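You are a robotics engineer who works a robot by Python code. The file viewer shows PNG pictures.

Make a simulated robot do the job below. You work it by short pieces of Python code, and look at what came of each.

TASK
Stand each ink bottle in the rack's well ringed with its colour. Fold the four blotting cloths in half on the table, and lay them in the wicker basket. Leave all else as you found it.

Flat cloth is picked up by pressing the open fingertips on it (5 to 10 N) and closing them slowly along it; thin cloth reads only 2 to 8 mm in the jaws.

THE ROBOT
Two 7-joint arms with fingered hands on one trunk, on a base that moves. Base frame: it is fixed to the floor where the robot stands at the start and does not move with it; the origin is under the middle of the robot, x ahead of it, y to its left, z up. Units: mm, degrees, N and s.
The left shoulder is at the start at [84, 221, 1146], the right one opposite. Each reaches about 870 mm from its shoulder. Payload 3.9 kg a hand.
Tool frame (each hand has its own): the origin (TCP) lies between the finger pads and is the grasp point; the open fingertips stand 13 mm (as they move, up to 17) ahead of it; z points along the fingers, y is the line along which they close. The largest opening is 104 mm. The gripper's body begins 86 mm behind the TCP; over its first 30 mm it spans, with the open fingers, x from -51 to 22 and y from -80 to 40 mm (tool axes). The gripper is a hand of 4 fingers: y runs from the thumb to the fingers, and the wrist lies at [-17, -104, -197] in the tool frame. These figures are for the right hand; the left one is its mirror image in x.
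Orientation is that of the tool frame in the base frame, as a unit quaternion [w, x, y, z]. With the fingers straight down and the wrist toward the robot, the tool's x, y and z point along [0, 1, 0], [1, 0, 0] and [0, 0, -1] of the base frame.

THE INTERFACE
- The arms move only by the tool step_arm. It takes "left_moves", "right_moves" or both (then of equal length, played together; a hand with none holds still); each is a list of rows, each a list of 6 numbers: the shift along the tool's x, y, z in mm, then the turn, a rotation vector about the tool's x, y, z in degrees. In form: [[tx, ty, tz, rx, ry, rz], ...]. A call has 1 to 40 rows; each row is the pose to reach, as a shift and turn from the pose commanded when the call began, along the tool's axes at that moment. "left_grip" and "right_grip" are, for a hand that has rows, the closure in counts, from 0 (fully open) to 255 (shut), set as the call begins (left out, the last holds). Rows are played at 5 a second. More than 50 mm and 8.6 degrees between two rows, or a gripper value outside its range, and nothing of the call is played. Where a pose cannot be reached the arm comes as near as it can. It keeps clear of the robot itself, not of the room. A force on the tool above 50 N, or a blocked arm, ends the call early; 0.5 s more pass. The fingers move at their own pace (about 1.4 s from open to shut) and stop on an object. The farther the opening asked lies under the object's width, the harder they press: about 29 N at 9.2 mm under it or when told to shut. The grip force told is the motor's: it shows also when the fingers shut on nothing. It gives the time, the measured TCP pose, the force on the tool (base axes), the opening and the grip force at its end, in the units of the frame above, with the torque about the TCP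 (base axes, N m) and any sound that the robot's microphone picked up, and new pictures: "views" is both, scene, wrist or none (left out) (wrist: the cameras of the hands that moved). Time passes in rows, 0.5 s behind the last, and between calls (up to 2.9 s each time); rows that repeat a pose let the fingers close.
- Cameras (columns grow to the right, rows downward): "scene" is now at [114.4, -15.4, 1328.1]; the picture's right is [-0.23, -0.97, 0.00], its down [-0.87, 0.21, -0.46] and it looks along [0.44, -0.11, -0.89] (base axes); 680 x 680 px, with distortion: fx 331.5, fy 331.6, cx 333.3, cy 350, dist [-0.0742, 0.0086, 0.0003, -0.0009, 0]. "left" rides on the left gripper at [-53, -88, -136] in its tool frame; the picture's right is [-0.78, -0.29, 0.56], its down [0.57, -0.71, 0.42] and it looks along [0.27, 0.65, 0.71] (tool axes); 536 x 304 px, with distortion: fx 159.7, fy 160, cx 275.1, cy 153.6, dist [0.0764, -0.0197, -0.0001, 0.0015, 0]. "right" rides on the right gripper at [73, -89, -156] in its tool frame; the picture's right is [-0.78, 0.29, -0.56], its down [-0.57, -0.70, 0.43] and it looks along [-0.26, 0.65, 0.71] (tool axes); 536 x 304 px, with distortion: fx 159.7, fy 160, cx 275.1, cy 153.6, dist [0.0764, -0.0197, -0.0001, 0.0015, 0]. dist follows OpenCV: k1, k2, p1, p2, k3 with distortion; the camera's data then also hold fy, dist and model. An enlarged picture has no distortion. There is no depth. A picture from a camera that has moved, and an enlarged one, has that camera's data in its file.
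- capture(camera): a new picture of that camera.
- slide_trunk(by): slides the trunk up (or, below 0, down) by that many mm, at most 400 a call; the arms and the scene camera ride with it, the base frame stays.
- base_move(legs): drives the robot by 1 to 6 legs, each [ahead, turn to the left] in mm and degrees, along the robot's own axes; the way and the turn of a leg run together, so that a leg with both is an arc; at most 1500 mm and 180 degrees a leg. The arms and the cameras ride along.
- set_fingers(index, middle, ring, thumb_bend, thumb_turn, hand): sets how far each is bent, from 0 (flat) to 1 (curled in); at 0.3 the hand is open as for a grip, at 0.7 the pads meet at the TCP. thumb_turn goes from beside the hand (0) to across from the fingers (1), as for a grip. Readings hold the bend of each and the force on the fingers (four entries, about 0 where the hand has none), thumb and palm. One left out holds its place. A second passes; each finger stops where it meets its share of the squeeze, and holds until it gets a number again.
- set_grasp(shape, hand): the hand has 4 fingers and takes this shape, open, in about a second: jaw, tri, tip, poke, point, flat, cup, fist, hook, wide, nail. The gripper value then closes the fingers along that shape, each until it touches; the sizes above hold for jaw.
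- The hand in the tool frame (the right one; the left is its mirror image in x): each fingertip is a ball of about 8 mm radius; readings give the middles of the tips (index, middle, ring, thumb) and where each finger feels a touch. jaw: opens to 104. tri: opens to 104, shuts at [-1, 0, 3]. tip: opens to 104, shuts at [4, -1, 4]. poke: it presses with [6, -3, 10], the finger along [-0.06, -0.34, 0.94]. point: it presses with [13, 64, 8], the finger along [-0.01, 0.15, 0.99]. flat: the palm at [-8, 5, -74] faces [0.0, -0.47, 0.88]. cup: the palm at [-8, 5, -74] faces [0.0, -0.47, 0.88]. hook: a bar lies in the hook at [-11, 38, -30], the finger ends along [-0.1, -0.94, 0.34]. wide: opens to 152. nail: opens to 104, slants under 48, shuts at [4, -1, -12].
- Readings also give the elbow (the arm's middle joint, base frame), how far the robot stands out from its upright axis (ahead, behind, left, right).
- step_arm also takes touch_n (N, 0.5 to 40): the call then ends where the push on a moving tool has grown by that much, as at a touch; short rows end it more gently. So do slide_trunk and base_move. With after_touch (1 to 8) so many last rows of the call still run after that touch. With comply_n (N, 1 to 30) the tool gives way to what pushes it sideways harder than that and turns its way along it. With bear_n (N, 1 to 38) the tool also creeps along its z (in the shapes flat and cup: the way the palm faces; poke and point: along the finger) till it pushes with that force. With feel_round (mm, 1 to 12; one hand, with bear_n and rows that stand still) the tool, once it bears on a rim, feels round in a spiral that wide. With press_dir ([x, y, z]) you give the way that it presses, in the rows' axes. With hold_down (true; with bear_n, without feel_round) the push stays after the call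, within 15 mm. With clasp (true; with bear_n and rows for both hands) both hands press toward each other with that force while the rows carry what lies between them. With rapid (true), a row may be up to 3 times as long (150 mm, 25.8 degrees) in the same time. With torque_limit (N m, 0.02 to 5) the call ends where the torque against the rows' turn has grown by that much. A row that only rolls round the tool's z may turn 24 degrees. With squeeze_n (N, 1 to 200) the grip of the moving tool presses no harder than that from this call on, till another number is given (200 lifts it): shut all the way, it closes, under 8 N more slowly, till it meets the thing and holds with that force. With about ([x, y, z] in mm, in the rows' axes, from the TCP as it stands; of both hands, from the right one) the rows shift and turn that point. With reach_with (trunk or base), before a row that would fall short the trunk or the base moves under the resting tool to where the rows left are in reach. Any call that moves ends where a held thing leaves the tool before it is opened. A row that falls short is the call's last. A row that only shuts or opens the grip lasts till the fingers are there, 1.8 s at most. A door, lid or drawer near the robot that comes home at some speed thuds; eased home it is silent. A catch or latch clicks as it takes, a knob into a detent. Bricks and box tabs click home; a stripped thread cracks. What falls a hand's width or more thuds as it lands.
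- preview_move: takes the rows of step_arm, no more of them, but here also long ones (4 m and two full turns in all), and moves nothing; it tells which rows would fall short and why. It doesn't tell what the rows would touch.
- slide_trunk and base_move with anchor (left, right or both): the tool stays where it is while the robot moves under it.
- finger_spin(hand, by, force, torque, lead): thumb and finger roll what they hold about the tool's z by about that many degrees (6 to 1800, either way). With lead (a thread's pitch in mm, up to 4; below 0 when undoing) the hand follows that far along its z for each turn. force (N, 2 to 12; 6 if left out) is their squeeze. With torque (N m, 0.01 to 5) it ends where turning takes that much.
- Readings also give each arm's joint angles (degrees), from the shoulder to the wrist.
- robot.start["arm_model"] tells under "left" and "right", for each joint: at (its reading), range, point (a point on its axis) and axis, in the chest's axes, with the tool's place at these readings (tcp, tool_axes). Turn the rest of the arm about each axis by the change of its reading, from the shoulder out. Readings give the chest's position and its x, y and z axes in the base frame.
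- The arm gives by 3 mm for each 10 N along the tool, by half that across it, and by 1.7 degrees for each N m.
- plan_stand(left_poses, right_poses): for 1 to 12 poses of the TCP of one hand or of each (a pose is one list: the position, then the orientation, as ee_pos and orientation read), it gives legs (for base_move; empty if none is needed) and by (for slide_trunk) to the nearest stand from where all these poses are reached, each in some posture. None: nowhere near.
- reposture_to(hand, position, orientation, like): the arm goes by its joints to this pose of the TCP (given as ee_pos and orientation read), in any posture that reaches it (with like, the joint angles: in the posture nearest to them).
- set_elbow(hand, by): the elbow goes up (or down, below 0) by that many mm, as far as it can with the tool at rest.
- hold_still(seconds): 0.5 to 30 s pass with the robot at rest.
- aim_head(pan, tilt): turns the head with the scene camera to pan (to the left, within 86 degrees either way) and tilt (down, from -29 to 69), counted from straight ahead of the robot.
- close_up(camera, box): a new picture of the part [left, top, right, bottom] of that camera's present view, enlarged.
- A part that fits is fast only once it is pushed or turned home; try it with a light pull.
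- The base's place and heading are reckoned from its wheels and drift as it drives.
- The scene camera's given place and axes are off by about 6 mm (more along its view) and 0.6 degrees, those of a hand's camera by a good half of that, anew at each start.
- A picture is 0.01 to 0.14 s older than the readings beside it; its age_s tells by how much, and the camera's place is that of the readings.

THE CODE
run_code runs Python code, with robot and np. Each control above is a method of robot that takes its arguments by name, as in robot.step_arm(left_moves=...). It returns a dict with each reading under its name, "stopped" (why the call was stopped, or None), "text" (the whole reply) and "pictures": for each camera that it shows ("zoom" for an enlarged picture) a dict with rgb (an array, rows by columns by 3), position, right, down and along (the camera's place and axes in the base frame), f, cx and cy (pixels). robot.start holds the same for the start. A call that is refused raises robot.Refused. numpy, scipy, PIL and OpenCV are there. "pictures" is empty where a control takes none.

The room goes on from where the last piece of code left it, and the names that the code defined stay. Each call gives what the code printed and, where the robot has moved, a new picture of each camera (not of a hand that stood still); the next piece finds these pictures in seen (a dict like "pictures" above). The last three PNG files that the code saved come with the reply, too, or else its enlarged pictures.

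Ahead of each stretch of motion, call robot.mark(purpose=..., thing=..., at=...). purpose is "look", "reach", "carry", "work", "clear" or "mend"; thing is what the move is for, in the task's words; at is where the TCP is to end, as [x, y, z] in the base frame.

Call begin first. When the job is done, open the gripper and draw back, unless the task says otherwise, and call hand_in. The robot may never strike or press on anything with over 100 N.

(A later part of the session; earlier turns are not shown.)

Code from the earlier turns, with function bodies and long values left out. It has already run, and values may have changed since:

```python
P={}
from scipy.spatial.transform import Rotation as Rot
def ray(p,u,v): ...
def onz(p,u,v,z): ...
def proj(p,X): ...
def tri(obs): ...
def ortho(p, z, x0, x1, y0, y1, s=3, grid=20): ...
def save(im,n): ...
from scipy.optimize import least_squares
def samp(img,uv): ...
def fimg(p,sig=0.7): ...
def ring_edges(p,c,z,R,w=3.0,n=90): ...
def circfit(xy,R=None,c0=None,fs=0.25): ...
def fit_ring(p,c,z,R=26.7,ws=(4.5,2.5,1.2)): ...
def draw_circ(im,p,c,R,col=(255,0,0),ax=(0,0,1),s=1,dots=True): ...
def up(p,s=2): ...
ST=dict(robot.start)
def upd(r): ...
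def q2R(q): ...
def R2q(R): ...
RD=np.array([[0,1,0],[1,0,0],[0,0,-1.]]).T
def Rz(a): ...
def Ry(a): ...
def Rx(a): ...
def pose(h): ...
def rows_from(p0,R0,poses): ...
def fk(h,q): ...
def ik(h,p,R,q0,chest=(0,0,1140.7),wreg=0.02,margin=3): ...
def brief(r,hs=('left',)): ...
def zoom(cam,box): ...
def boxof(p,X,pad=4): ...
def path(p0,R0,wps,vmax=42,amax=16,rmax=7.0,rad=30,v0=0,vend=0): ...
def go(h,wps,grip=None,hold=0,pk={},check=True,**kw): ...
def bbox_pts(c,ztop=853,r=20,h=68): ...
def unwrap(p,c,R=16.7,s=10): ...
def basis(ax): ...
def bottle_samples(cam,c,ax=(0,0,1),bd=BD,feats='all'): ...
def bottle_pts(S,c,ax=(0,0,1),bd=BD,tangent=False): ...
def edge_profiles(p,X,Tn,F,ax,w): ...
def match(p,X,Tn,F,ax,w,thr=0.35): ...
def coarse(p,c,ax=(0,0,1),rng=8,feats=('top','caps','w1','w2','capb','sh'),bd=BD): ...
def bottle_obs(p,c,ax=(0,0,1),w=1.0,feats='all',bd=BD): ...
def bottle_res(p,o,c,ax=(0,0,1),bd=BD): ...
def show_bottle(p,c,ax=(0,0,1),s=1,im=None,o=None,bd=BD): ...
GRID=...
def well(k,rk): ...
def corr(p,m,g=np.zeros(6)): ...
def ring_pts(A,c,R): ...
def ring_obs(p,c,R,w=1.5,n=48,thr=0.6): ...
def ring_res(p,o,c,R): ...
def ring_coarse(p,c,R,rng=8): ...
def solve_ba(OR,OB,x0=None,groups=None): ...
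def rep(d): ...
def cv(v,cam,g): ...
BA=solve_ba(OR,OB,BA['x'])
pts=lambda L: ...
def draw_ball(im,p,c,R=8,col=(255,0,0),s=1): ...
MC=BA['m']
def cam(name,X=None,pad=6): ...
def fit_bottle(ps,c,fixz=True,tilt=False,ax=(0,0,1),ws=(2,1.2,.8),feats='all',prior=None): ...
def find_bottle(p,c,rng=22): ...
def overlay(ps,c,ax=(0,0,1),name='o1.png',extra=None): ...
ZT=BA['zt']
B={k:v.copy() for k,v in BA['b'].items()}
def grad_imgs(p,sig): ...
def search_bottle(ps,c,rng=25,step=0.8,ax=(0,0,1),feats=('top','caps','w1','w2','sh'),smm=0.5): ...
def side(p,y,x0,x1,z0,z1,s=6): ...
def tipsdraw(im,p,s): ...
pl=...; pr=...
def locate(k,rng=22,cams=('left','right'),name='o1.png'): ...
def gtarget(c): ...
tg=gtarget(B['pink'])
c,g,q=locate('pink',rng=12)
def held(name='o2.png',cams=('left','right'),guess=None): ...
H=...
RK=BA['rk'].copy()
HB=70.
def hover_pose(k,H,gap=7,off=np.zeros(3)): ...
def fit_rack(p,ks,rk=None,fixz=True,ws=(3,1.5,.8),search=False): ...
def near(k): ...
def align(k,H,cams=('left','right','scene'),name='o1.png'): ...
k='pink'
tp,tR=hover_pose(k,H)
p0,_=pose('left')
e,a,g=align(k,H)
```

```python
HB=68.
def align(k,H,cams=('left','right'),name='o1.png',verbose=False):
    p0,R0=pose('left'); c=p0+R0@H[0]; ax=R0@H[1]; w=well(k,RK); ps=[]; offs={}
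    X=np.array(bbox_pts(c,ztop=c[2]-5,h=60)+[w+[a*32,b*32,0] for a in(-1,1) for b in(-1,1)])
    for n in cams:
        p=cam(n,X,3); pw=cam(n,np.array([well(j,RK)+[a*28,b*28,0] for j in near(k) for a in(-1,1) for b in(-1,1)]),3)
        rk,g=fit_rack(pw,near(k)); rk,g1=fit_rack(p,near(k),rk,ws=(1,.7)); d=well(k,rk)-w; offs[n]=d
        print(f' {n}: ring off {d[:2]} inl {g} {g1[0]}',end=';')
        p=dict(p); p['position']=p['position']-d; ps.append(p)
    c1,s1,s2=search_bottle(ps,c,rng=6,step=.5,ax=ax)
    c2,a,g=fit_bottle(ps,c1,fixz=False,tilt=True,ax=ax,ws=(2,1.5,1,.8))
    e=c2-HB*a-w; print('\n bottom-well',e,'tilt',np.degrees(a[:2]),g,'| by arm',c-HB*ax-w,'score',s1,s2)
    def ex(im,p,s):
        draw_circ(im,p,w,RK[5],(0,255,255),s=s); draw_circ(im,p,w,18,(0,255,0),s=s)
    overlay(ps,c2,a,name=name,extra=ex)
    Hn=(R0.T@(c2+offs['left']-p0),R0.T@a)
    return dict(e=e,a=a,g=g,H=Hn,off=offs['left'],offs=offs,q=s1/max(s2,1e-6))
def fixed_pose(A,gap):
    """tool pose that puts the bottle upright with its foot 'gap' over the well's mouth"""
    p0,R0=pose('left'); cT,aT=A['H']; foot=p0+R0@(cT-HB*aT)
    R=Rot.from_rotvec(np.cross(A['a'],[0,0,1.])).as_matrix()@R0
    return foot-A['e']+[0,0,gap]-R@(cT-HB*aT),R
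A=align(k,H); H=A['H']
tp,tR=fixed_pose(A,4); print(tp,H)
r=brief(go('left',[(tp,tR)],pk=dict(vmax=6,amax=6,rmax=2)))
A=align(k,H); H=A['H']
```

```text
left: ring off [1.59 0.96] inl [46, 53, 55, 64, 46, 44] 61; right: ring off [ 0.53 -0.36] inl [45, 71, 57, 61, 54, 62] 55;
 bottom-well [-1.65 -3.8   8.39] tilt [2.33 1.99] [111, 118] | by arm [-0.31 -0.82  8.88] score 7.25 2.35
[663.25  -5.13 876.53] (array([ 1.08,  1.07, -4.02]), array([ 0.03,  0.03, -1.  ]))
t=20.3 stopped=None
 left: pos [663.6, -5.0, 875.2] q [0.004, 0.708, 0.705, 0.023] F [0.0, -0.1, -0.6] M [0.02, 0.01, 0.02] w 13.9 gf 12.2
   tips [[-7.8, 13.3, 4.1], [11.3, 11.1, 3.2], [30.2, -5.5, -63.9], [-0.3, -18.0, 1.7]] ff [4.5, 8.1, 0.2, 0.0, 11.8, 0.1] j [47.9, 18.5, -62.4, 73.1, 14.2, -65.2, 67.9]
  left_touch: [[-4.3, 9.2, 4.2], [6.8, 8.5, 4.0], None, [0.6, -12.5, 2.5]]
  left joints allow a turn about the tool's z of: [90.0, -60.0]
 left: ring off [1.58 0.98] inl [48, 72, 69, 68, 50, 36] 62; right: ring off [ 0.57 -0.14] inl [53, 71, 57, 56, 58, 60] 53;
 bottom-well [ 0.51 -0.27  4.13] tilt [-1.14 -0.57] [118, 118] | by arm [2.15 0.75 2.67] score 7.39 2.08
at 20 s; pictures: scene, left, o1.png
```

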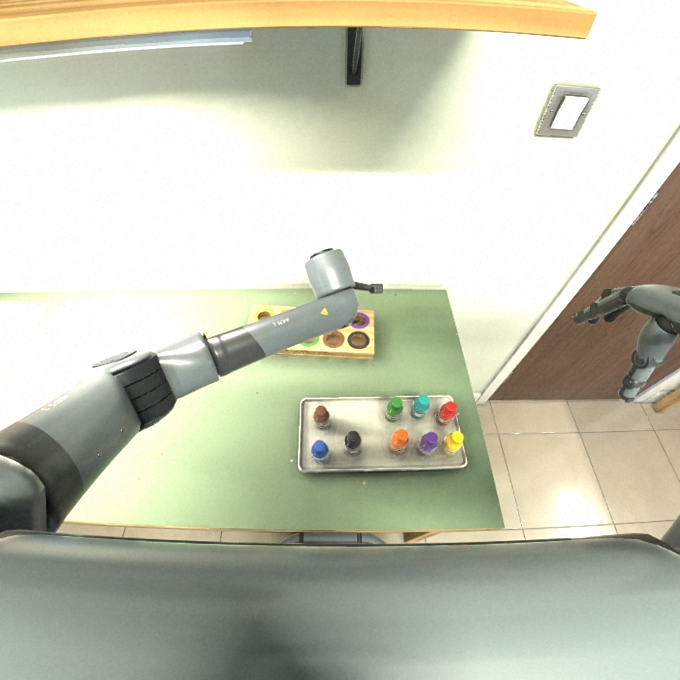

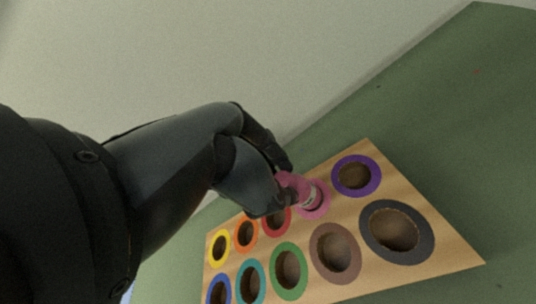

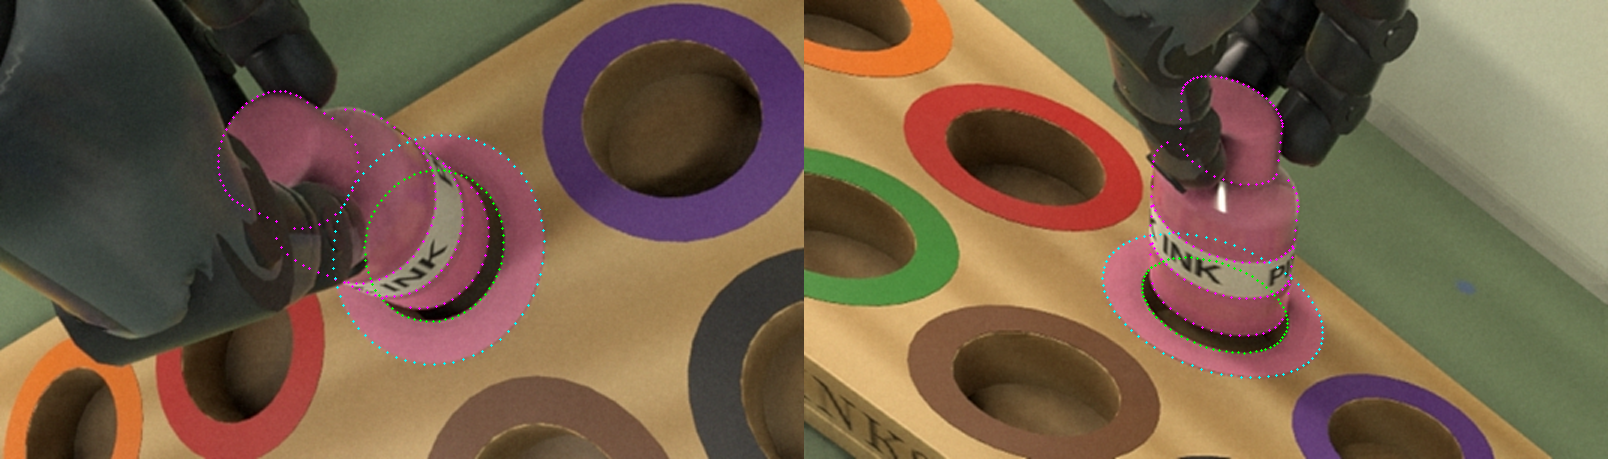

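```python
p0,R0=pose('left'); d=np.r_[-A['e'][:2],0]
r=brief(go('left',[(p0+d+[0,0,-3],R0,1),(p0+d+[0,0,-A['e'][2]-24],R0)],pk=dict(vmax=4,amax=4),touch_n=4))
print(r['text'][:300])
def look_in(k,H,name='o1.png',off=None):
    p0,R0=pose('left'); c=p0+R0@H[0]; w=well(k,RK); X=bbox_pts(c,ztop=c[2]+5,h=60,r=30)
    ps=[cam('left',X),cam('right',X)]
    if off is not None:
        for p,n in zip(ps,('left','right')): p['position']=p['position']-off[n]
        c=c-off['left']
    c1,s1,s2=search_bottle(ps,c,rng=5,step=.5,feats=('top','caps','w1','sh'))
    c2,a,g=fit_bottle(ps,c1,fixz=False,tilt=True,ws=(2,1.5,1,.8),feats=('top','caps','capb','w1','sh'))
    print(k,'top - well',c2-w,'tilt',np.degrees(a[:2]),g); overlay(ps,c2,a,name=name); return c2,a
look_in(k,H,off=A['offs'])
```

```text
t=22.5 stopped=stopped in row 8 (left hand): the force on the tool changed by as much as was asked; the commanded pose now lies on the row's line, as far along as the tool got
 left: pos [663.2, -5.3, 852.5] q [0.004, 0.708, 0.705, 0.023] F [0.0, -0.1, 0.3] M [0.03, 0.02, 0.01] w 13.9 gf 12.2
   tips [[-7.8, 13.3, 4.1], [11.3, 11.1, 3.2], [30.2, -5.5, -63.9], [-0.3, -18.0, 1.7]] ff [4.7, 8.4, 0.0, 0.1, 12.0, 0.1] j [46.9, 17.0, -63.3, 69.5, 12.6, -62.2, 68.7]
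  left_touch: [[-5.2, 9.1, 4.2], [7.9, 8.1, 3.5], None, [1.0, -12.4, 3.3]]
  left joints allow a turn about the tool's z of: [90.0, -60.0]
  stopped in row 8 (left hand): the force on the tool changed by as much as was asked; the commanded pose now lies on the row's line, as far along as the tool got
clock: 22.5
left_ee_pos: [663.2, -5.3, 852.5]
left_orientation: [0.004, 0.708, 0.705, 0.023]
left_ft_force: [0.0, -0.1, 0.3]
left_moment: [0.03, 0.02, 0.01]
left_grip_width: 13.9
left_gripper_force: 12.2
left_shape: tri
left_bend: [0.66, 0.67, 1.0, 0.63, 1.0]
left_finger forces: [4.7, 8.4, 0.0, 0.1,
pink top - well [ 0.56  0.21 46.67] tilt [-0.03 -0.53] [55, 58]
at 22 s; pictures: scene, left, o1.png
```

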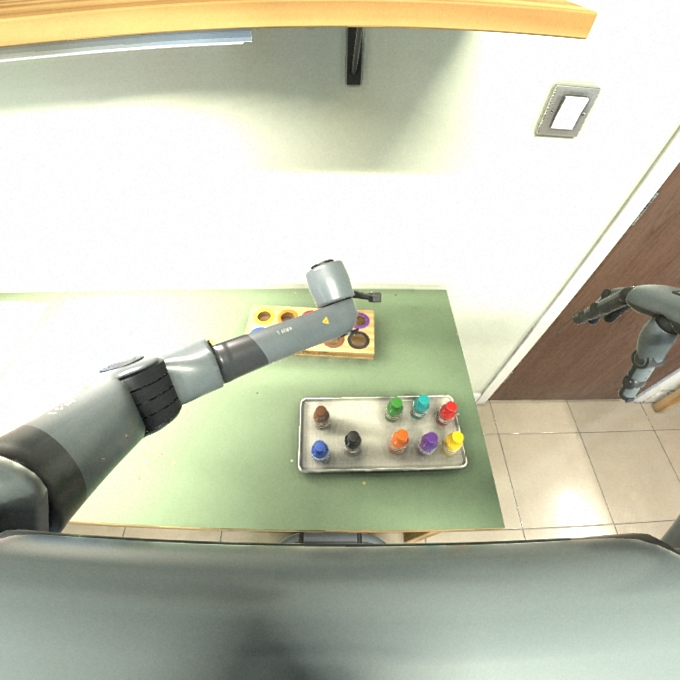

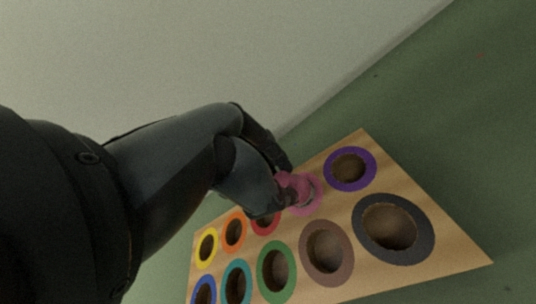

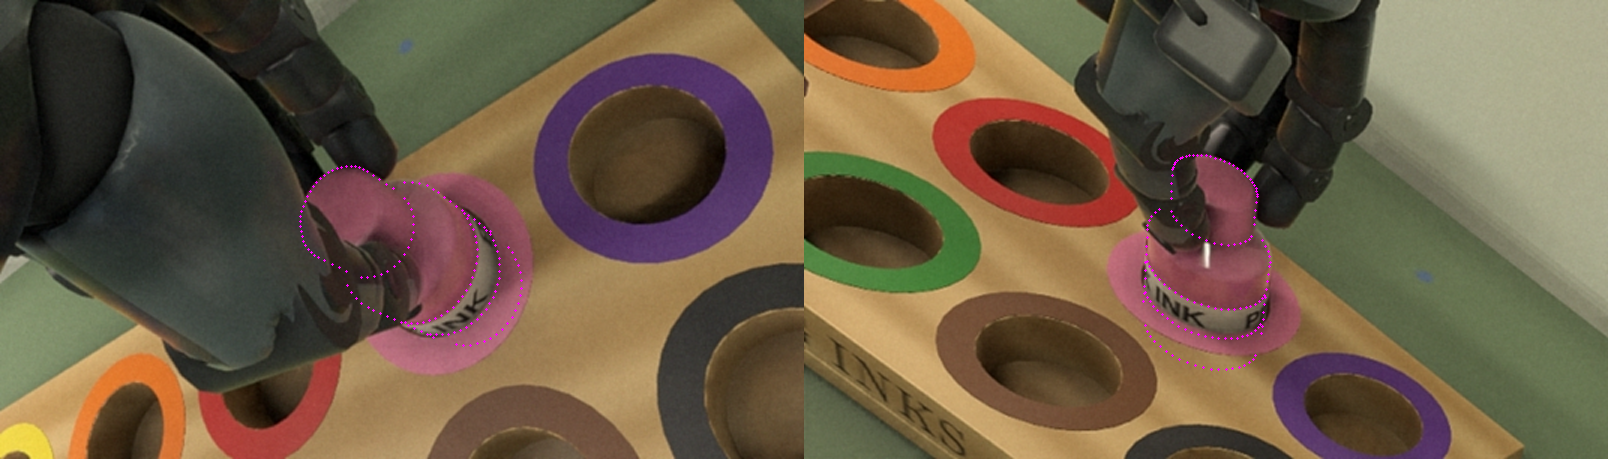

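```python
def gtarget(c): return np.array([c[0]+0.8,c[1]-0.6,848.])
def to_next(k,prev,zt=905):
    p0,R0=pose('left'); tg=gtarget(B[k])
    robot.mark(purpose='clear', thing=prev+' ink bottle', at=(p0+[0,0,35]).round(0).tolist())
    upd(robot.step_arm(left_moves=[[0]*6],left_grip=140))
    robot.mark(purpose='reach', thing=k+' ink bottle', at=tg.round(0).tolist())
    return brief(go('left',[(np.r_[p0[:2],zt+8],R0,36),(np.r_[tg[:2],zt+5],RD,25),(tg+[0,0,32],RD)]))
r=to_next('red','pink')
c,g,q=locate('red',cams=('left',)); B['red']=c
pw=cam('right',np.array(bbox_pts(well('pink',RK),ztop=860,h=55,r=60))); save(up(pw,1.5),'o2.png')
w=well('pink',RK); print(fit_bottle([pw],w+[0,0,48],fixz=False,feats=('top','caps','capb','w1','sh'),prior=[1,1,.01,3000,3000],ws=(2,1.5,1,.8))[0]-w)
```

```text
t=27.1 stopped=None
 left: pos [403.1, -240.4, 879.6] q [-0.001, 0.707, 0.708, 0.002] F [-0.1, 0.0, 0.1] M [0.0, -0.01, -0.02] w 46.3 gf 0.1
   tips [[-9.5, 31.0, 4.0], [10.9, 31.4, 4.1], [29.8, -7.3, -53.0], [-0.8, -32.7, 3.2]] ff [0.0, 0.1, 0.0, 0.1, 0.0, 0.1] j [55.6, -6.8, -88.6, 81.1, 16.6, -91.3, 103.7]
  left joints allow a turn about the tool's z of: [90.0, -10.0]
red at [ 404.08 -239.29  852.8 ] moved [1.93 0.57] score 4.32 1.77 inliers [129]
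[ 0.53 -0.66 48.32]
at 27 s; pictures: scene, left, o1.png, o2.png
```

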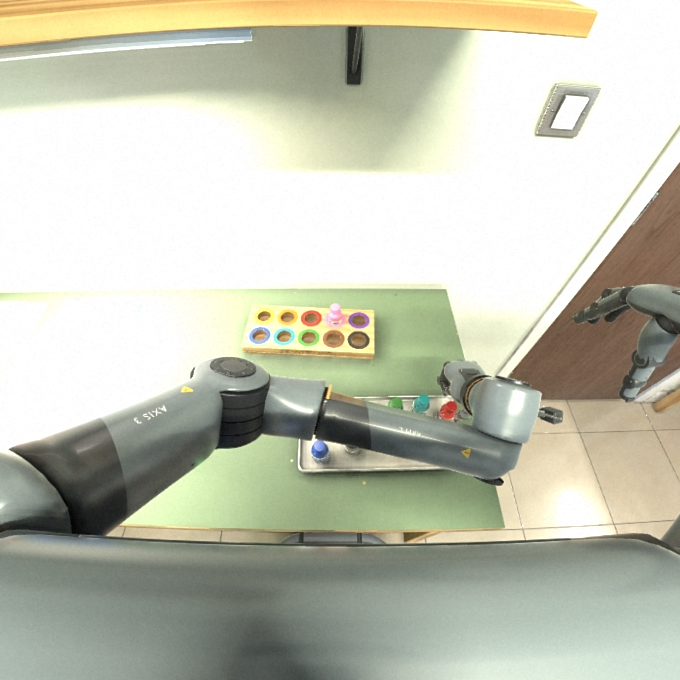

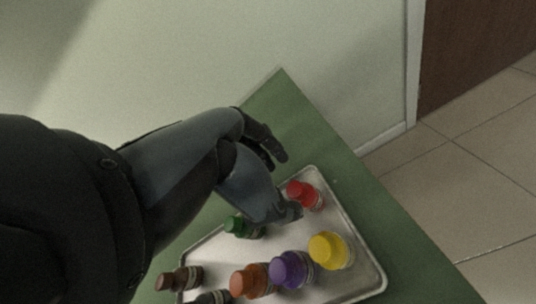

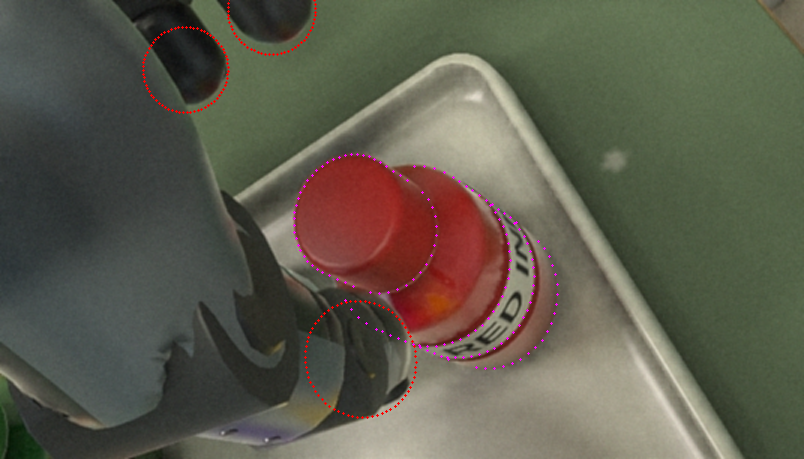

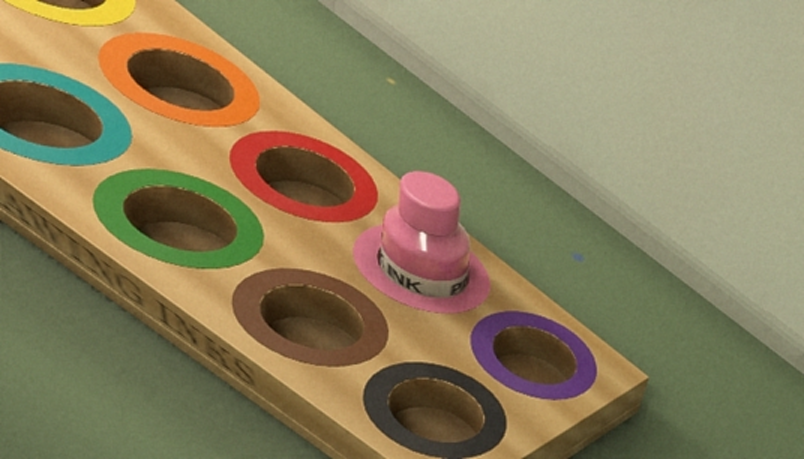

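```python
LOG={}
def pick(k):
    tg=gtarget(B[k]); robot.mark(purpose='reach', thing=k+' ink bottle', at=tg.round(0).tolist())
    go('left',[(tg+[0,0,20],RD,10),(tg,RD)],pk=dict(vmax=20,amax=9))
    c,g,q=locate(k,rng=14,cams=('left',)); B[k]=c
    e=gtarget(c)-pose('left')[0]; print('err',e)
    if not(np.linalg.norm(e[:2])<2.5 and q>1.4 and g[0]>60): print('NOT CLOSED'); return None
    r=brief(upd(robot.step_arm(left_moves=[[0]*6]*2,left_grip=255,squeeze_n=12)))
    return held(cams=('left',),guess=(np.array([.5,-1,-4.6]),np.array([0,0,-1.])))
def carry(k,H,off,zt=946):
    tp,tR=hover_pose(k,H,gap=7,off=off); p0,R0=pose('left')
    robot.mark(purpose='carry', thing=k+' ink bottle', at=(tp-[0,0,26]).round(0).tolist())
    r=brief(go('left',[(np.r_[p0[:2],zt],R0,24),(np.r_[tp[:2],zt],tR,22),(tp,tR)]))
    return align(k,H)
OFF=A['off']
H=pick('red')
if H is not None: A=carry('red',H,OFF); H=A['H']; print(H)
```

```text
red at [ 404.38 -239.51  852.8 ] moved [ 0.29 -0.22] score 3.47 1.43 inliers [118]
err [ 0.18 -0.21  0.2 ]
t=30.2 stopped=None
 left: pos [404.8, -239.7, 847.9] q [-0.001, 0.707, 0.708, 0.001] F [-0.5, -0.3, 0.3] M [0.05, -0.03, 0.03] w 14.6 gf 8.5
   tips [[-7.8, 14.1, 3.5], [10.8, 13.5, 3.2], [30.4, -6.8, -57.1], [1.1, -16.8, 3.4]] ff [3.1, 5.4, 0.1, 0.0, 8.8, 0.1] j [60.1, -6.9, -95.3, 77.9, 22.1, -85.9, 109.8]
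  left_mean force: [-0.1, 0.0, 0.28]
  left_touch: [[-4.9, 10.6, 4.7], [8.1, 8.6, 4.2], None, [-0.3, -11.1, 2.4]]
  right_mean force: [0.02, -0.04, -0.05]
  left joints allow a turn about the tool's z of: [90.0, -10.0]
held: top [ 0.86  3.32 -1.91] tilt deg [-0.09  1.97] bottom [ 0.97  0.91 68.05] inliers [115] score 3.71 1.41
t=33.8 stopped=None
 left: pos [664.8, 55.9, 879.5] q [0.015, 0.708, 0.706, 0.01] F [0.1, -0.3, -0.6] M [0.05, 0.0, 0.03] w 13.1 gf 11.5
   tips [[-7.8, 14.1, 3.5], [10.8, 13.5, 3.2], [30.1, -5.4, -65.8], [1.1, -16.8, 3.4]] ff [5.0, 7.6, 0.0, 0.0, 11.8, 0.0] j [65.7, 38.5, -90.9, 84.6, 31.0, -52.3, 88.2]
  left_touch: [[-5.6, 9.9, 4.0], [8.1, 8.8, 3.8], None, [-0.4, -11.1, 3.6]]
  left joints allow a turn about the tool's z of: [40.0, -80.0]
 left: ring off [0.92 2.44] inl [43, 71, 72, 71, 51, 38] 62; right: ring off [-0.06 -0.38] inl [61, 65, 64, 62, 46, 57] 56;
 bottom-well [-0.77 -3.47  8.82] tilt [-0.97  1.09] [120, 123] | by arm [1.85 0.65 4.91] score 5.96 2.38
(array([ 0.07,  0.69, -5.89]), array([ 0.01,  0.02, -1.  ]))
at 34 s; pictures: scene, left, o2.png, o1.png
```

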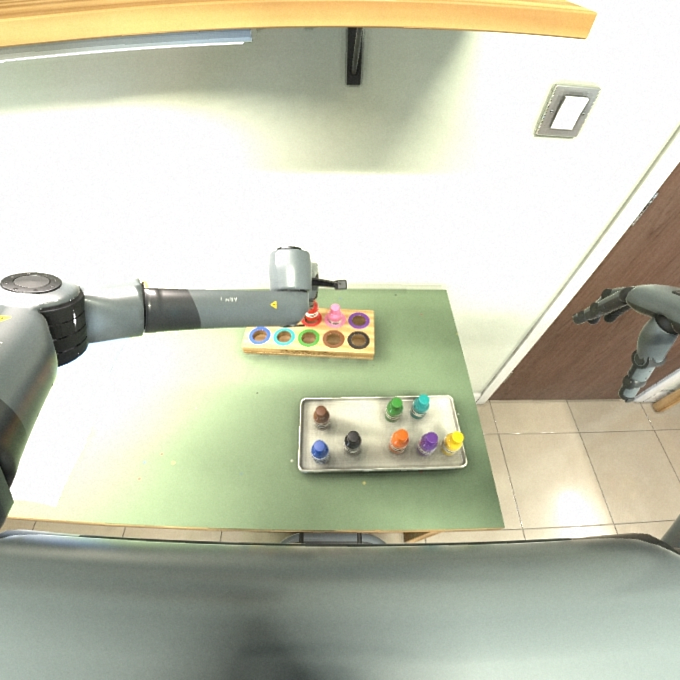

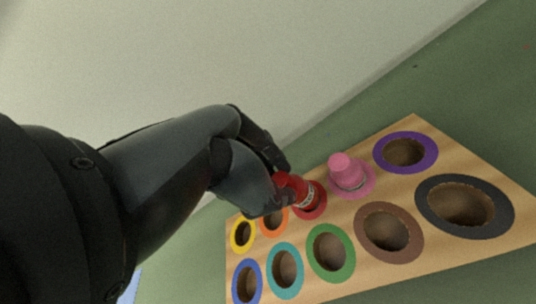

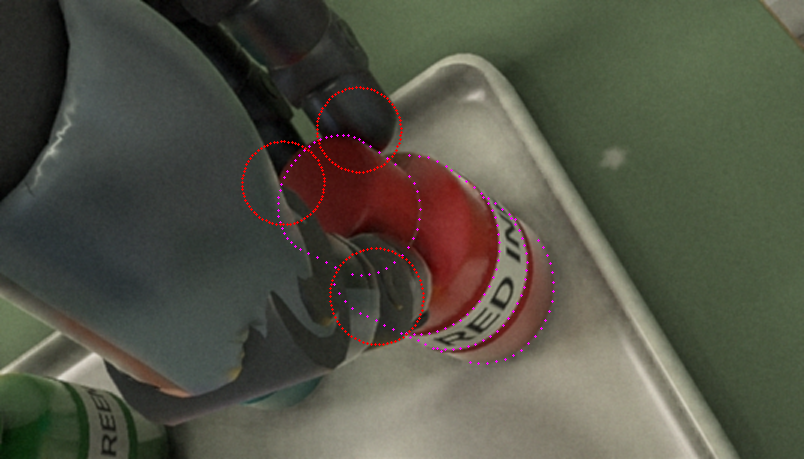

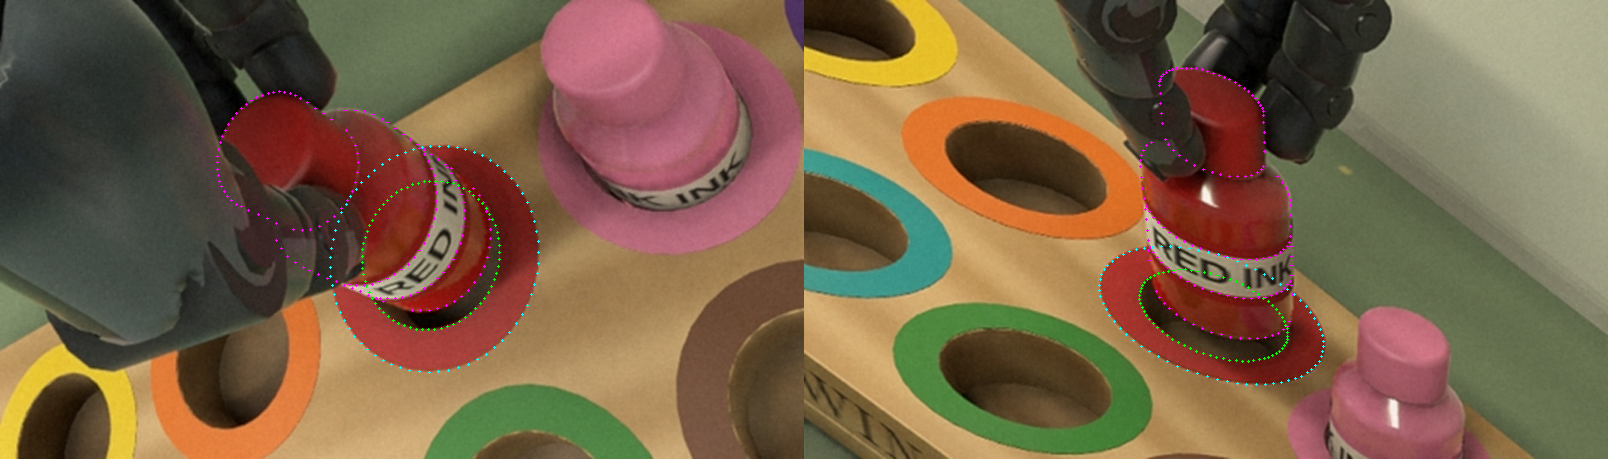

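```python
def insert(k,A):
    t1,R1=fixed_pose(A,3.5); t2,_=fixed_pose(A,-23)
    r=brief(go('left',[(t1,R1,1.5),(t2,R1)],pk=dict(vmax=4.6,amax=5,rmax=1.6),touch_n=4))
    depth=t1[2]-3.5-pose('left')[0][2]; print('depth',round(depth,1),'elbow',ST['left_elbow'])
    look_in(k,A['H'],off=A['offs'],name='o3.png'); LOG[k]=A
    return depth
d=insert('red',A)
print(tri([(corr(P['s1'],MC['scene']),500,11),(corr(P['s3'],MC['scene']),60,15)]))
print('shelf corners',onz(corr(P['s3'],MC['scene']),596,15,1400), onz(corr(P['s1'],MC['scene']),147,54,1400))
```

```text
t=36.1 stopped=stopped in row 8 (left hand): the force on the tool changed by as much as was asked; the commanded pose now lies on the row's line, as far along as the tool got
 left: pos [666.8, 57.6, 851.9] q [0.002, 0.708, 0.707, 0.01] F [0.1, -0.2, 0.1] M [0.0, 0.0, 0.01] w 13.3 gf 12.2
   tips [[-7.8, 14.1, 3.5], [10.8, 13.5, 3.2], [30.1, -5.4, -65.8], [1.1, -16.8, 3.4]] ff [5.1, 8.6, 0.1, 0.0, 12.4, 0.0] j [64.0, 35.1, -91.5, 79.2, 30.7, -50.7, 87.1]
  left_touch: [[-5.4, 10.3, 4.6], [8.2, 8.9, 4.5], None, [-0.3, -10.9, 2.5]]
  left joints allow a turn about the tool's z of: [40.0, -70.0]
  stopped in row 8 (left hand): the force on the tool changed by as much as was asked; the commanded pose now lies on the row's line, as far along as the tool got
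depth 18.8 elbow [344.0, 314.9, 1180.0]
red top - well [-0.13 -1.09 48.7 ] tilt [-1.11 -1.28] [65, 66]
(array([ 599.78,  317.71, 1410.4 ]), [23.0, 23.0])
shelf corners [ 645.6  -314.99 1400.  ] [ 427.69 1157.58 1400.  ]
at 36 s; pictures: scene, left, o3.png
```

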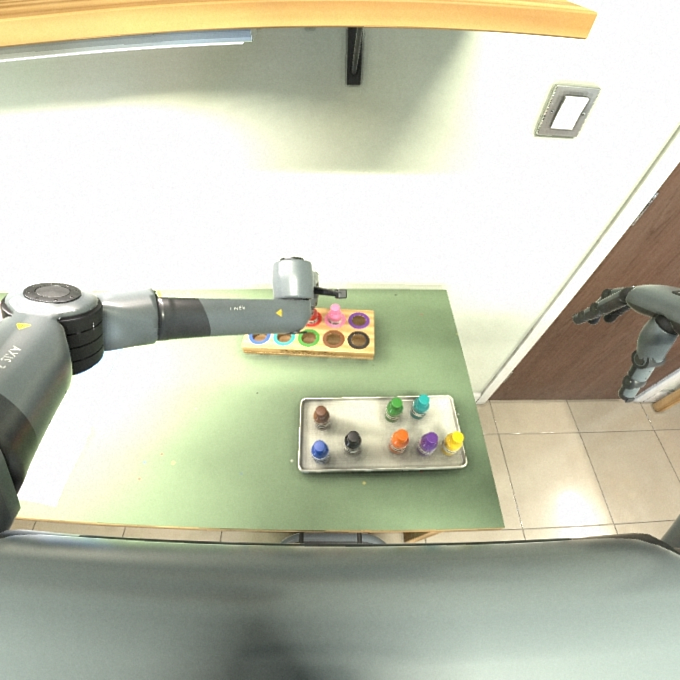

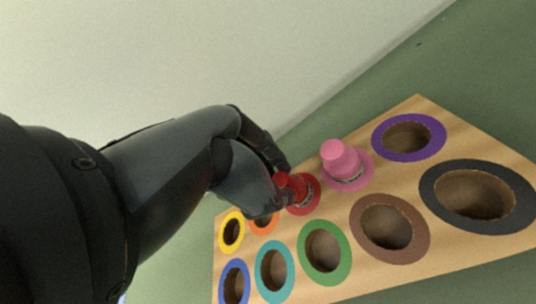

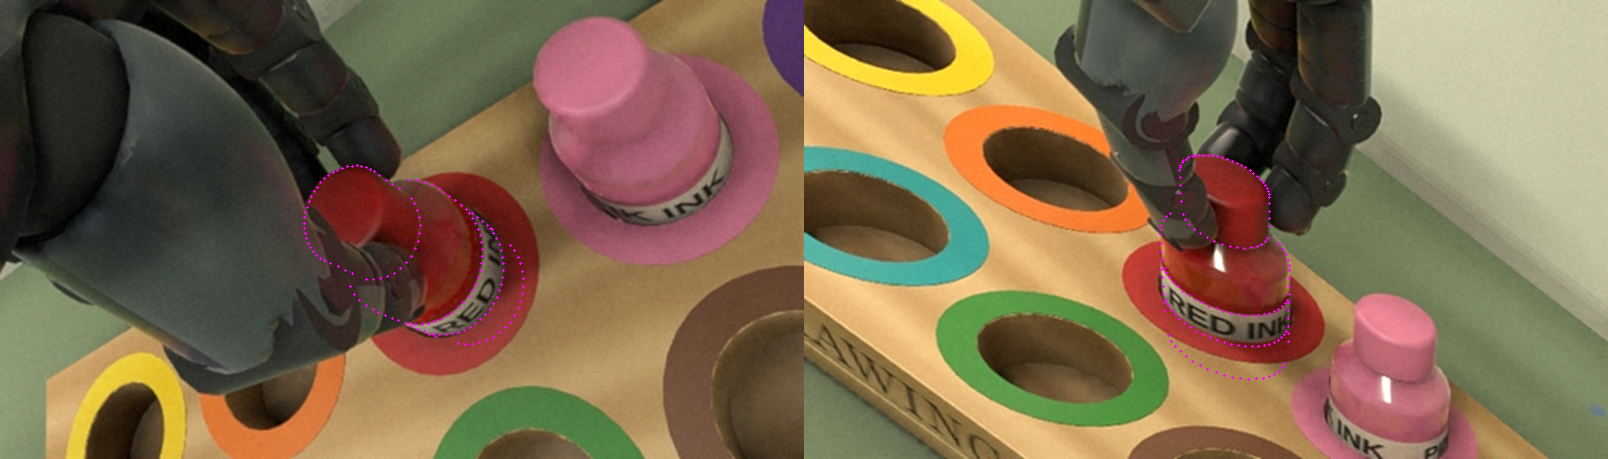

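```python
def held(name='o2.png',cams=('left',),guess=None):
    p0,R0=pose('left'); c=p0+R0@np.array([.5,0,0]); c[2]=ZT; ax=np.array([0,0,1.])
    ps=[cam(n,bbox_pts(c,ztop=c[2]+8,h=85)) for n in cams]
    c1,s1,s2=search_bottle(ps,c,rng=7,step=.5,ax=ax)
    c2,ax,g=fit_bottle(ps,c1,ax=ax,ws=(2,1.5,1,.8),prior=[.02,.02,50,20,20])
    overlay(ps,c2,ax,extra=tipsdraw,name=name)
    cT=R0.T@(c2-p0); aT=R0.T@ax; print('held: top',cT,'tilt deg',np.degrees(aT[:2]),'inliers',g,'score',s1,s2); return cT,aT
def cycle(k,prev,off):
    global H,A
    to_next(k,prev)
    c,g,q=locate(k,cams=('left',))
    if q<1.4 or g[0]<60: print('UNSURE'); return False
    moved=np.linalg.norm(c-B[k]); B[k]=c
    if moved>6: print('MOVED'); return False
    return rest(k,off)
def rest(k,off):
    global H,A
    H=pick(k)
    if H is None: return False
    if not 10<ST['left_grip_width']<20 or np.hypot(*H[0][:2])>4: print('ODD GRIP'); return False
    A=carry(k,H,off); H=A['H']
    if min(A['g'])<70 or np.linalg.norm(A['e'][:2])>7 or abs(A['e'][2]-7)>3.5: print('CHECK'); return False
    d=insert(k,A)
    return d>16.5
print(cycle('purple','red',np.array([1.3,1.5,0])))
```

```text
t=40.9 stopped=None
 left: pos [337.4, -190.3, 879.8] q [-0.001, 0.706, 0.708, 0.001] F [0.1, -0.1, 0.1] M [0.0, 0.03, 0.01] w 47.1 gf 0.1
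   tips [[-9.3, 31.0, 4.2], [11.0, 30.9, 3.4], [29.7, -6.4, -53.5], [-0.1, -33.1, 2.9]] ff [0.0, 0.2, 0.1, 0.0, 0.1, 0.0] j [62.1, 2.1, -99.0, 101.6, 23.2, -97.6, 119.4]
  left joints allow a turn about the tool's z of: [130.0, -50.0]
purple at [ 338.73 -189.51  852.8 ] moved [1.55 0.28] score 3.84 1.7 inliers [130]
purple at [ 338.55 -189.47  852.8 ] moved [-0.17  0.03] score 3.12 1.43 inliers [114]
err [-0.25  0.33 -0.1 ]
t=43.9 stopped=None
 left: pos [339.8, -190.3, 848.5] q [-0.001, 0.707, 0.707, 0.001] F [0.0, 0.0, -0.3] M [-0.02, -0.04, -0.01] w 13.7 gf 10.4
   tips [[-8.0, 15.0, 4.0], [11.1, 15.0, 4.3], [30.3, -7.1, -58.2], [0.0, -15.1, 2.9]] ff [4.7, 5.1, 0.0, 0.0, 9.7, 0.0] j [60.1, 1.1, -101.9, 97.2, 21.2, -93.8, 120.1]
  left_mean force: [-0.1, 0.1, 0.12]
  left_touch: [[-5.4, 10.2, 5.1], [7.1, 10.7, 3.6], None, [1.1, -10.0, 3.4]]
  right_mean force: [-0.09, 0.01, -0.02]
  left joints allow a turn about the tool's z of: [140.0, -40.0]
held: top [ 1.09  2.65 -4.29] tilt deg [-0.49  1.12] inliers [115] score 2.94 1.31
t=47.3 stopped=None
 left: pos [658.1, -65.8, 878.3] q [0.01, 0.708, 0.706, 0.002] F [0.2, 0.2, -0.6] M [-0.03, 0.03, -0.02] w 14.4 gf 12.2
   tips [[-8.0, 15.0, 4.0], [11.1, 15.0, 4.3], [30.2, -4.8, -63.9], [0.0, -15.1, 2.9]] ff [6.1, 5.9, 0.1, 0.1, 10.9, 0.0] j [66.6, 18.2, -86.6, 69.8, 32.2, -59.1, 86.7]
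  left_touch: [[-5.1, 9.6, 4.4], [7.6, 11.1, 3.6], None, [0.6, -9.8, 2.4]]
  left joints allow a turn about the tool's z of: [50.0, -50.0]
 left: ring off [1.24 1.7 ] inl [44, 72, 70, 31] 60; right: ring off [ 0.32 -0.44] inl [54, 72, 49, 49] 57;
 bottom-well [-1.03 -1.87  8.77] tilt [0.15 0.76] [116, 117] | by arm [1.59 1.16 6.01] score 6.25 2.15
t=49.5 stopped=stopped in row 8 (left hand): the force on the tool changed by as much as was asked; the commanded pose now lies on the row's line, as far along as the tool got
 left: pos [659.4, -65.7, 852.0] q [0.009, 0.708, 0.706, 0.007] F [-0.3, -0.2, 0.4] M [0.0, -0.02, 0.01] w 14.6 gf 12.3
   tips [[-8.0, 15.0, 4.0], [11.1, 15.0, 4.3], [30.2, -4.8, -63.9], [0.0, -15.1, 2.9]] ff [6.3, 6.3, 0.0, 0.0, 11.3, 0.0] j [65.4, 15.4, -89.0, 64.6, 31.1, -56.0, 87.6]
  left_touch: [[-5.3, 10.3, 4.1], [7.9, 11.6, 4.0], None, [1.0, -11.2, 2.7]]
  left joints allow a turn about the tool's z of: [50.0, -40.0]
  stopped in row 8 (left hand): the force on the tool changed by as much as was asked; the commanded pose now lies on the row's line, as far along as the tool got
depth 17.5 elbow [351.2, 218.1, 1156.9]
purple top - well [ 3.02  0.66 45.63] tilt [0.74 0.25] [51, 59]
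True
at 50 s; pictures: scene, left, o2.png, o1.png, o3.png
```

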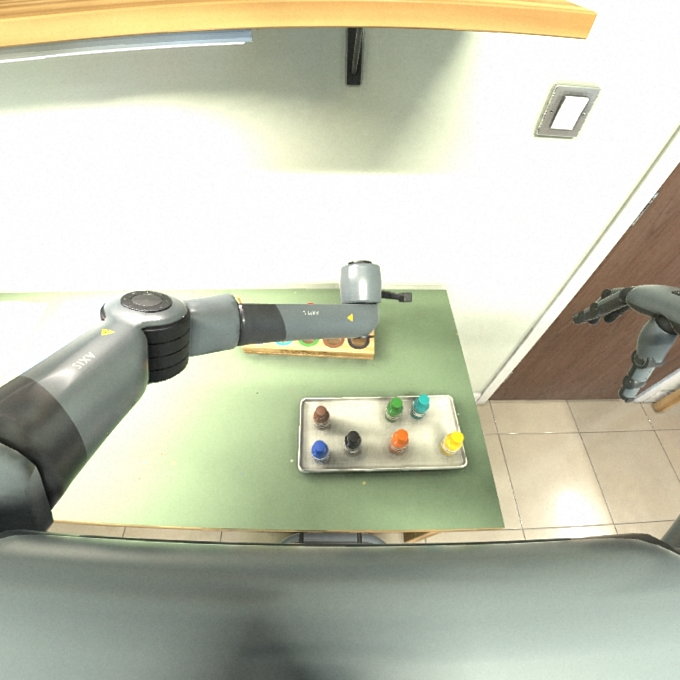

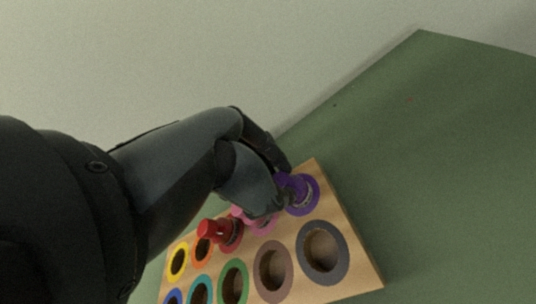

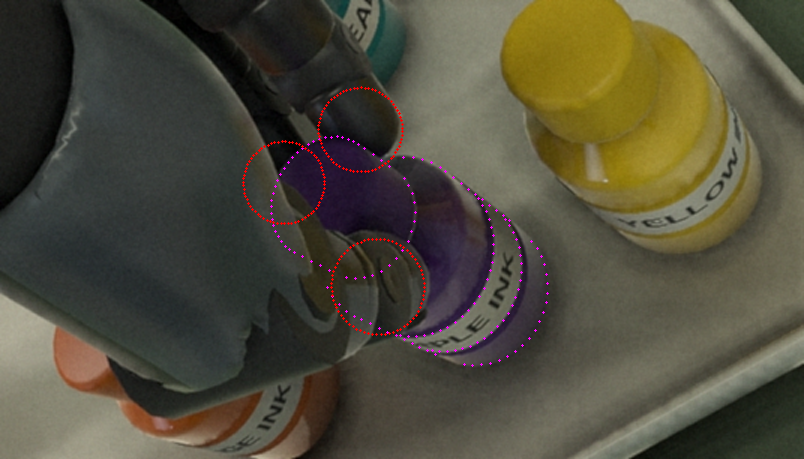

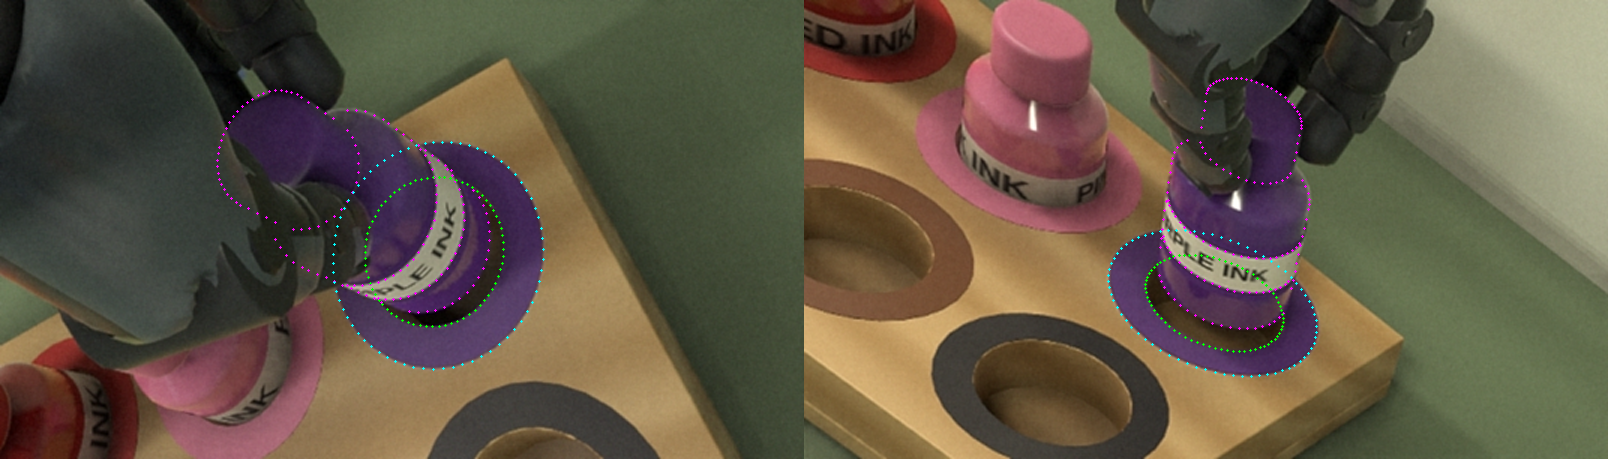

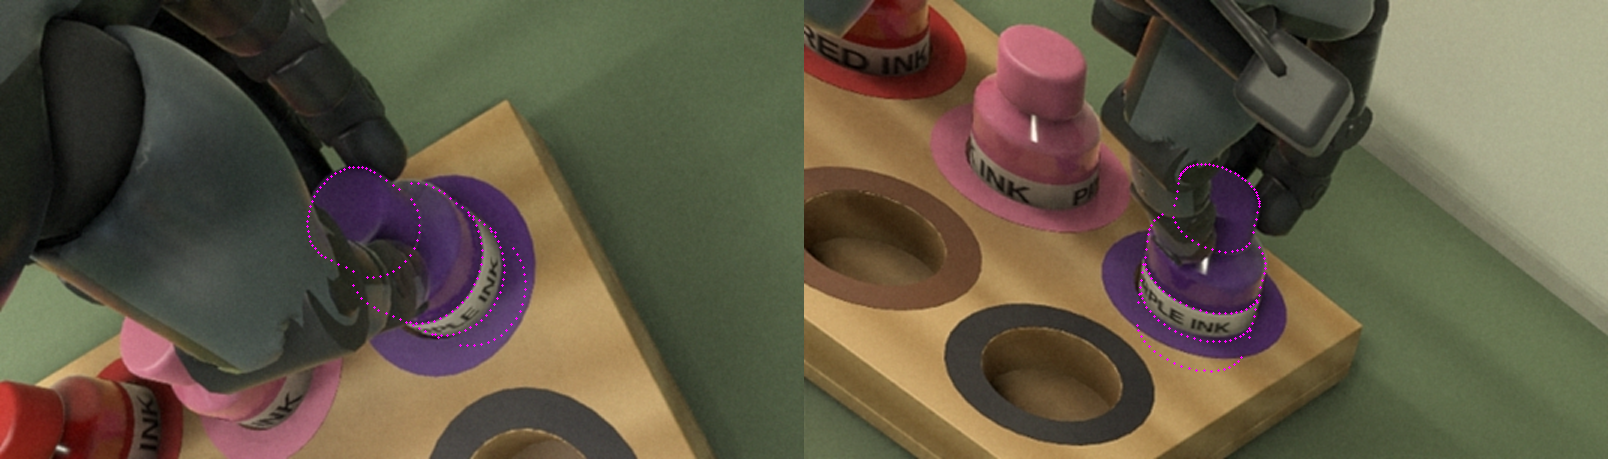

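```python
print(cycle('yellow','purple',np.array([1.0,3.0,0])))
```

```text
t=54.1 stopped=None
 left: pos [337.5, -240.1, 878.9] q [0.001, 0.707, 0.708, 0.001] F [-0.2, 0.0, -0.1] M [0.01, -0.03, 0.02] w 46.3 gf 0.1
   tips [[-10.2, 31.5, 4.2], [11.3, 30.7, 4.5], [29.7, -7.1, -53.8], [0.1, -31.8, 2.9]] ff [0.0, 0.0, 0.0, 0.1, 0.1, 0.0] j [68.5, -7.4, -99.8, 90.7, 30.3, -93.6, 121.7]
  left joints allow a turn about the tool's z of: [110.0, -20.0]
yellow at [ 339.97 -239.54  852.8 ] moved [1.89 0.45] score 4.62 1.61 inliers [127]
yellow at [ 340.67 -239.35  852.8 ] moved [0.7  0.19] score 3.52 1.44 inliers [105]
err [ 0.07  0.55 -0.3 ]
t=57.2 stopped=None
 left: pos [341.5, -240.4, 848.1] q [0.001, 0.707, 0.708, 0.001] F [0.0, -0.1, -0.1] M [0.01, -0.04, 0.01] w 13.7 gf 11.6
   tips [[-7.8, 13.7, 3.9], [11.4, 15.0, 3.4], [29.8, -6.9, -58.3], [0.7, -16.5, 3.3]] ff [4.7, 6.0, 0.0, 0.0, 10.6, 0.0] j [65.4, -8.5, -102.5, 86.0, 27.8, -90.1, 121.4]
  left_mean force: [-0.12, -0.15, 0.11]
  left_touch: [[-4.0, 9.3, 3.9], [7.8, 10.0, 4.8], None, [1.9, -9.4, 2.2]]
  right_mean force: [0.06, -0.13, 0.03]
  left joints allow a turn about the tool's z of: [110.0, -10.0]
held: top [ 1.39  2.46 -4.69] tilt deg [-0.48  0.51] inliers [119] score 3.74 1.26
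t=61.5 stopped=None
 left: pos [673.5, 178.1, 878.3] q [0.004, 0.707, 0.707, 0.0] F [-0.4, -0.2, -0.8] M [0.02, -0.06, 0.02] w 13.7 gf 12.5
   tips [[-7.8, 13.7, 3.9], [11.4, 15.0, 3.4], [30.7, -5.1, -64.8], [0.7, -16.5, 3.3]] ff [6.2, 7.3, 0.0, 0.1, 12.0, 0.0] j [62.7, 52.8, -90.0, 87.6, 35.7, -42.8, 79.1]
  left_touch: [[-4.8, 10.5, 3.1], [8.0, 10.2, 4.3], None, [0.8, -10.0, 3.4]]
  left joints allow a turn about the tool's z of: [30.0, -100.0]
 left: ring off [0.88 2.15] inl [44, 64, 61, 49] 64; right: ring off [ 0.36 -0.56] inl [42, 68, 51, 60] 61;
 bottom-well [ 0.7  -1.03  6.22] tilt [0.58 1.12] [120, 95] | by arm [2.09 2.2  6.38] score 7.12 2.46
t=63.4 stopped=None
 left: pos [672.6, 177.5, 851.2] q [0.001, 0.706, 0.708, 0.008] F [-0.5, 0.6, 2.9] M [-0.04, 0.03, -0.02] w 13.8 gf 11.9
   tips [[-7.8, 13.7, 3.9], [11.4, 15.0, 3.4], [30.7, -5.1, -64.8], [0.7, -16.5, 3.3]] ff [6.2, 7.7, 0.0, 0.1, 12.9, 0.1] j [60.0, 49.7, -90.1, 83.6, 31.7, -41.7, 80.6]
  left_touch: [[-5.3, 10.3, 4.0], [8.2, 9.9, 4.4], None, [0.9, -10.1, 2.9]]
  left joints allow a turn about the tool's z of: [30.0, -90.0]
depth 20.8 elbow [313.1, 383.1, 1196.0]
yellow top - well [ 0.25  0.15 47.24] tilt [-0.24  0.34] [58, 60]
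True
at 63 s; pictures: scene, left, o2.png, o1.png, o3.png
```

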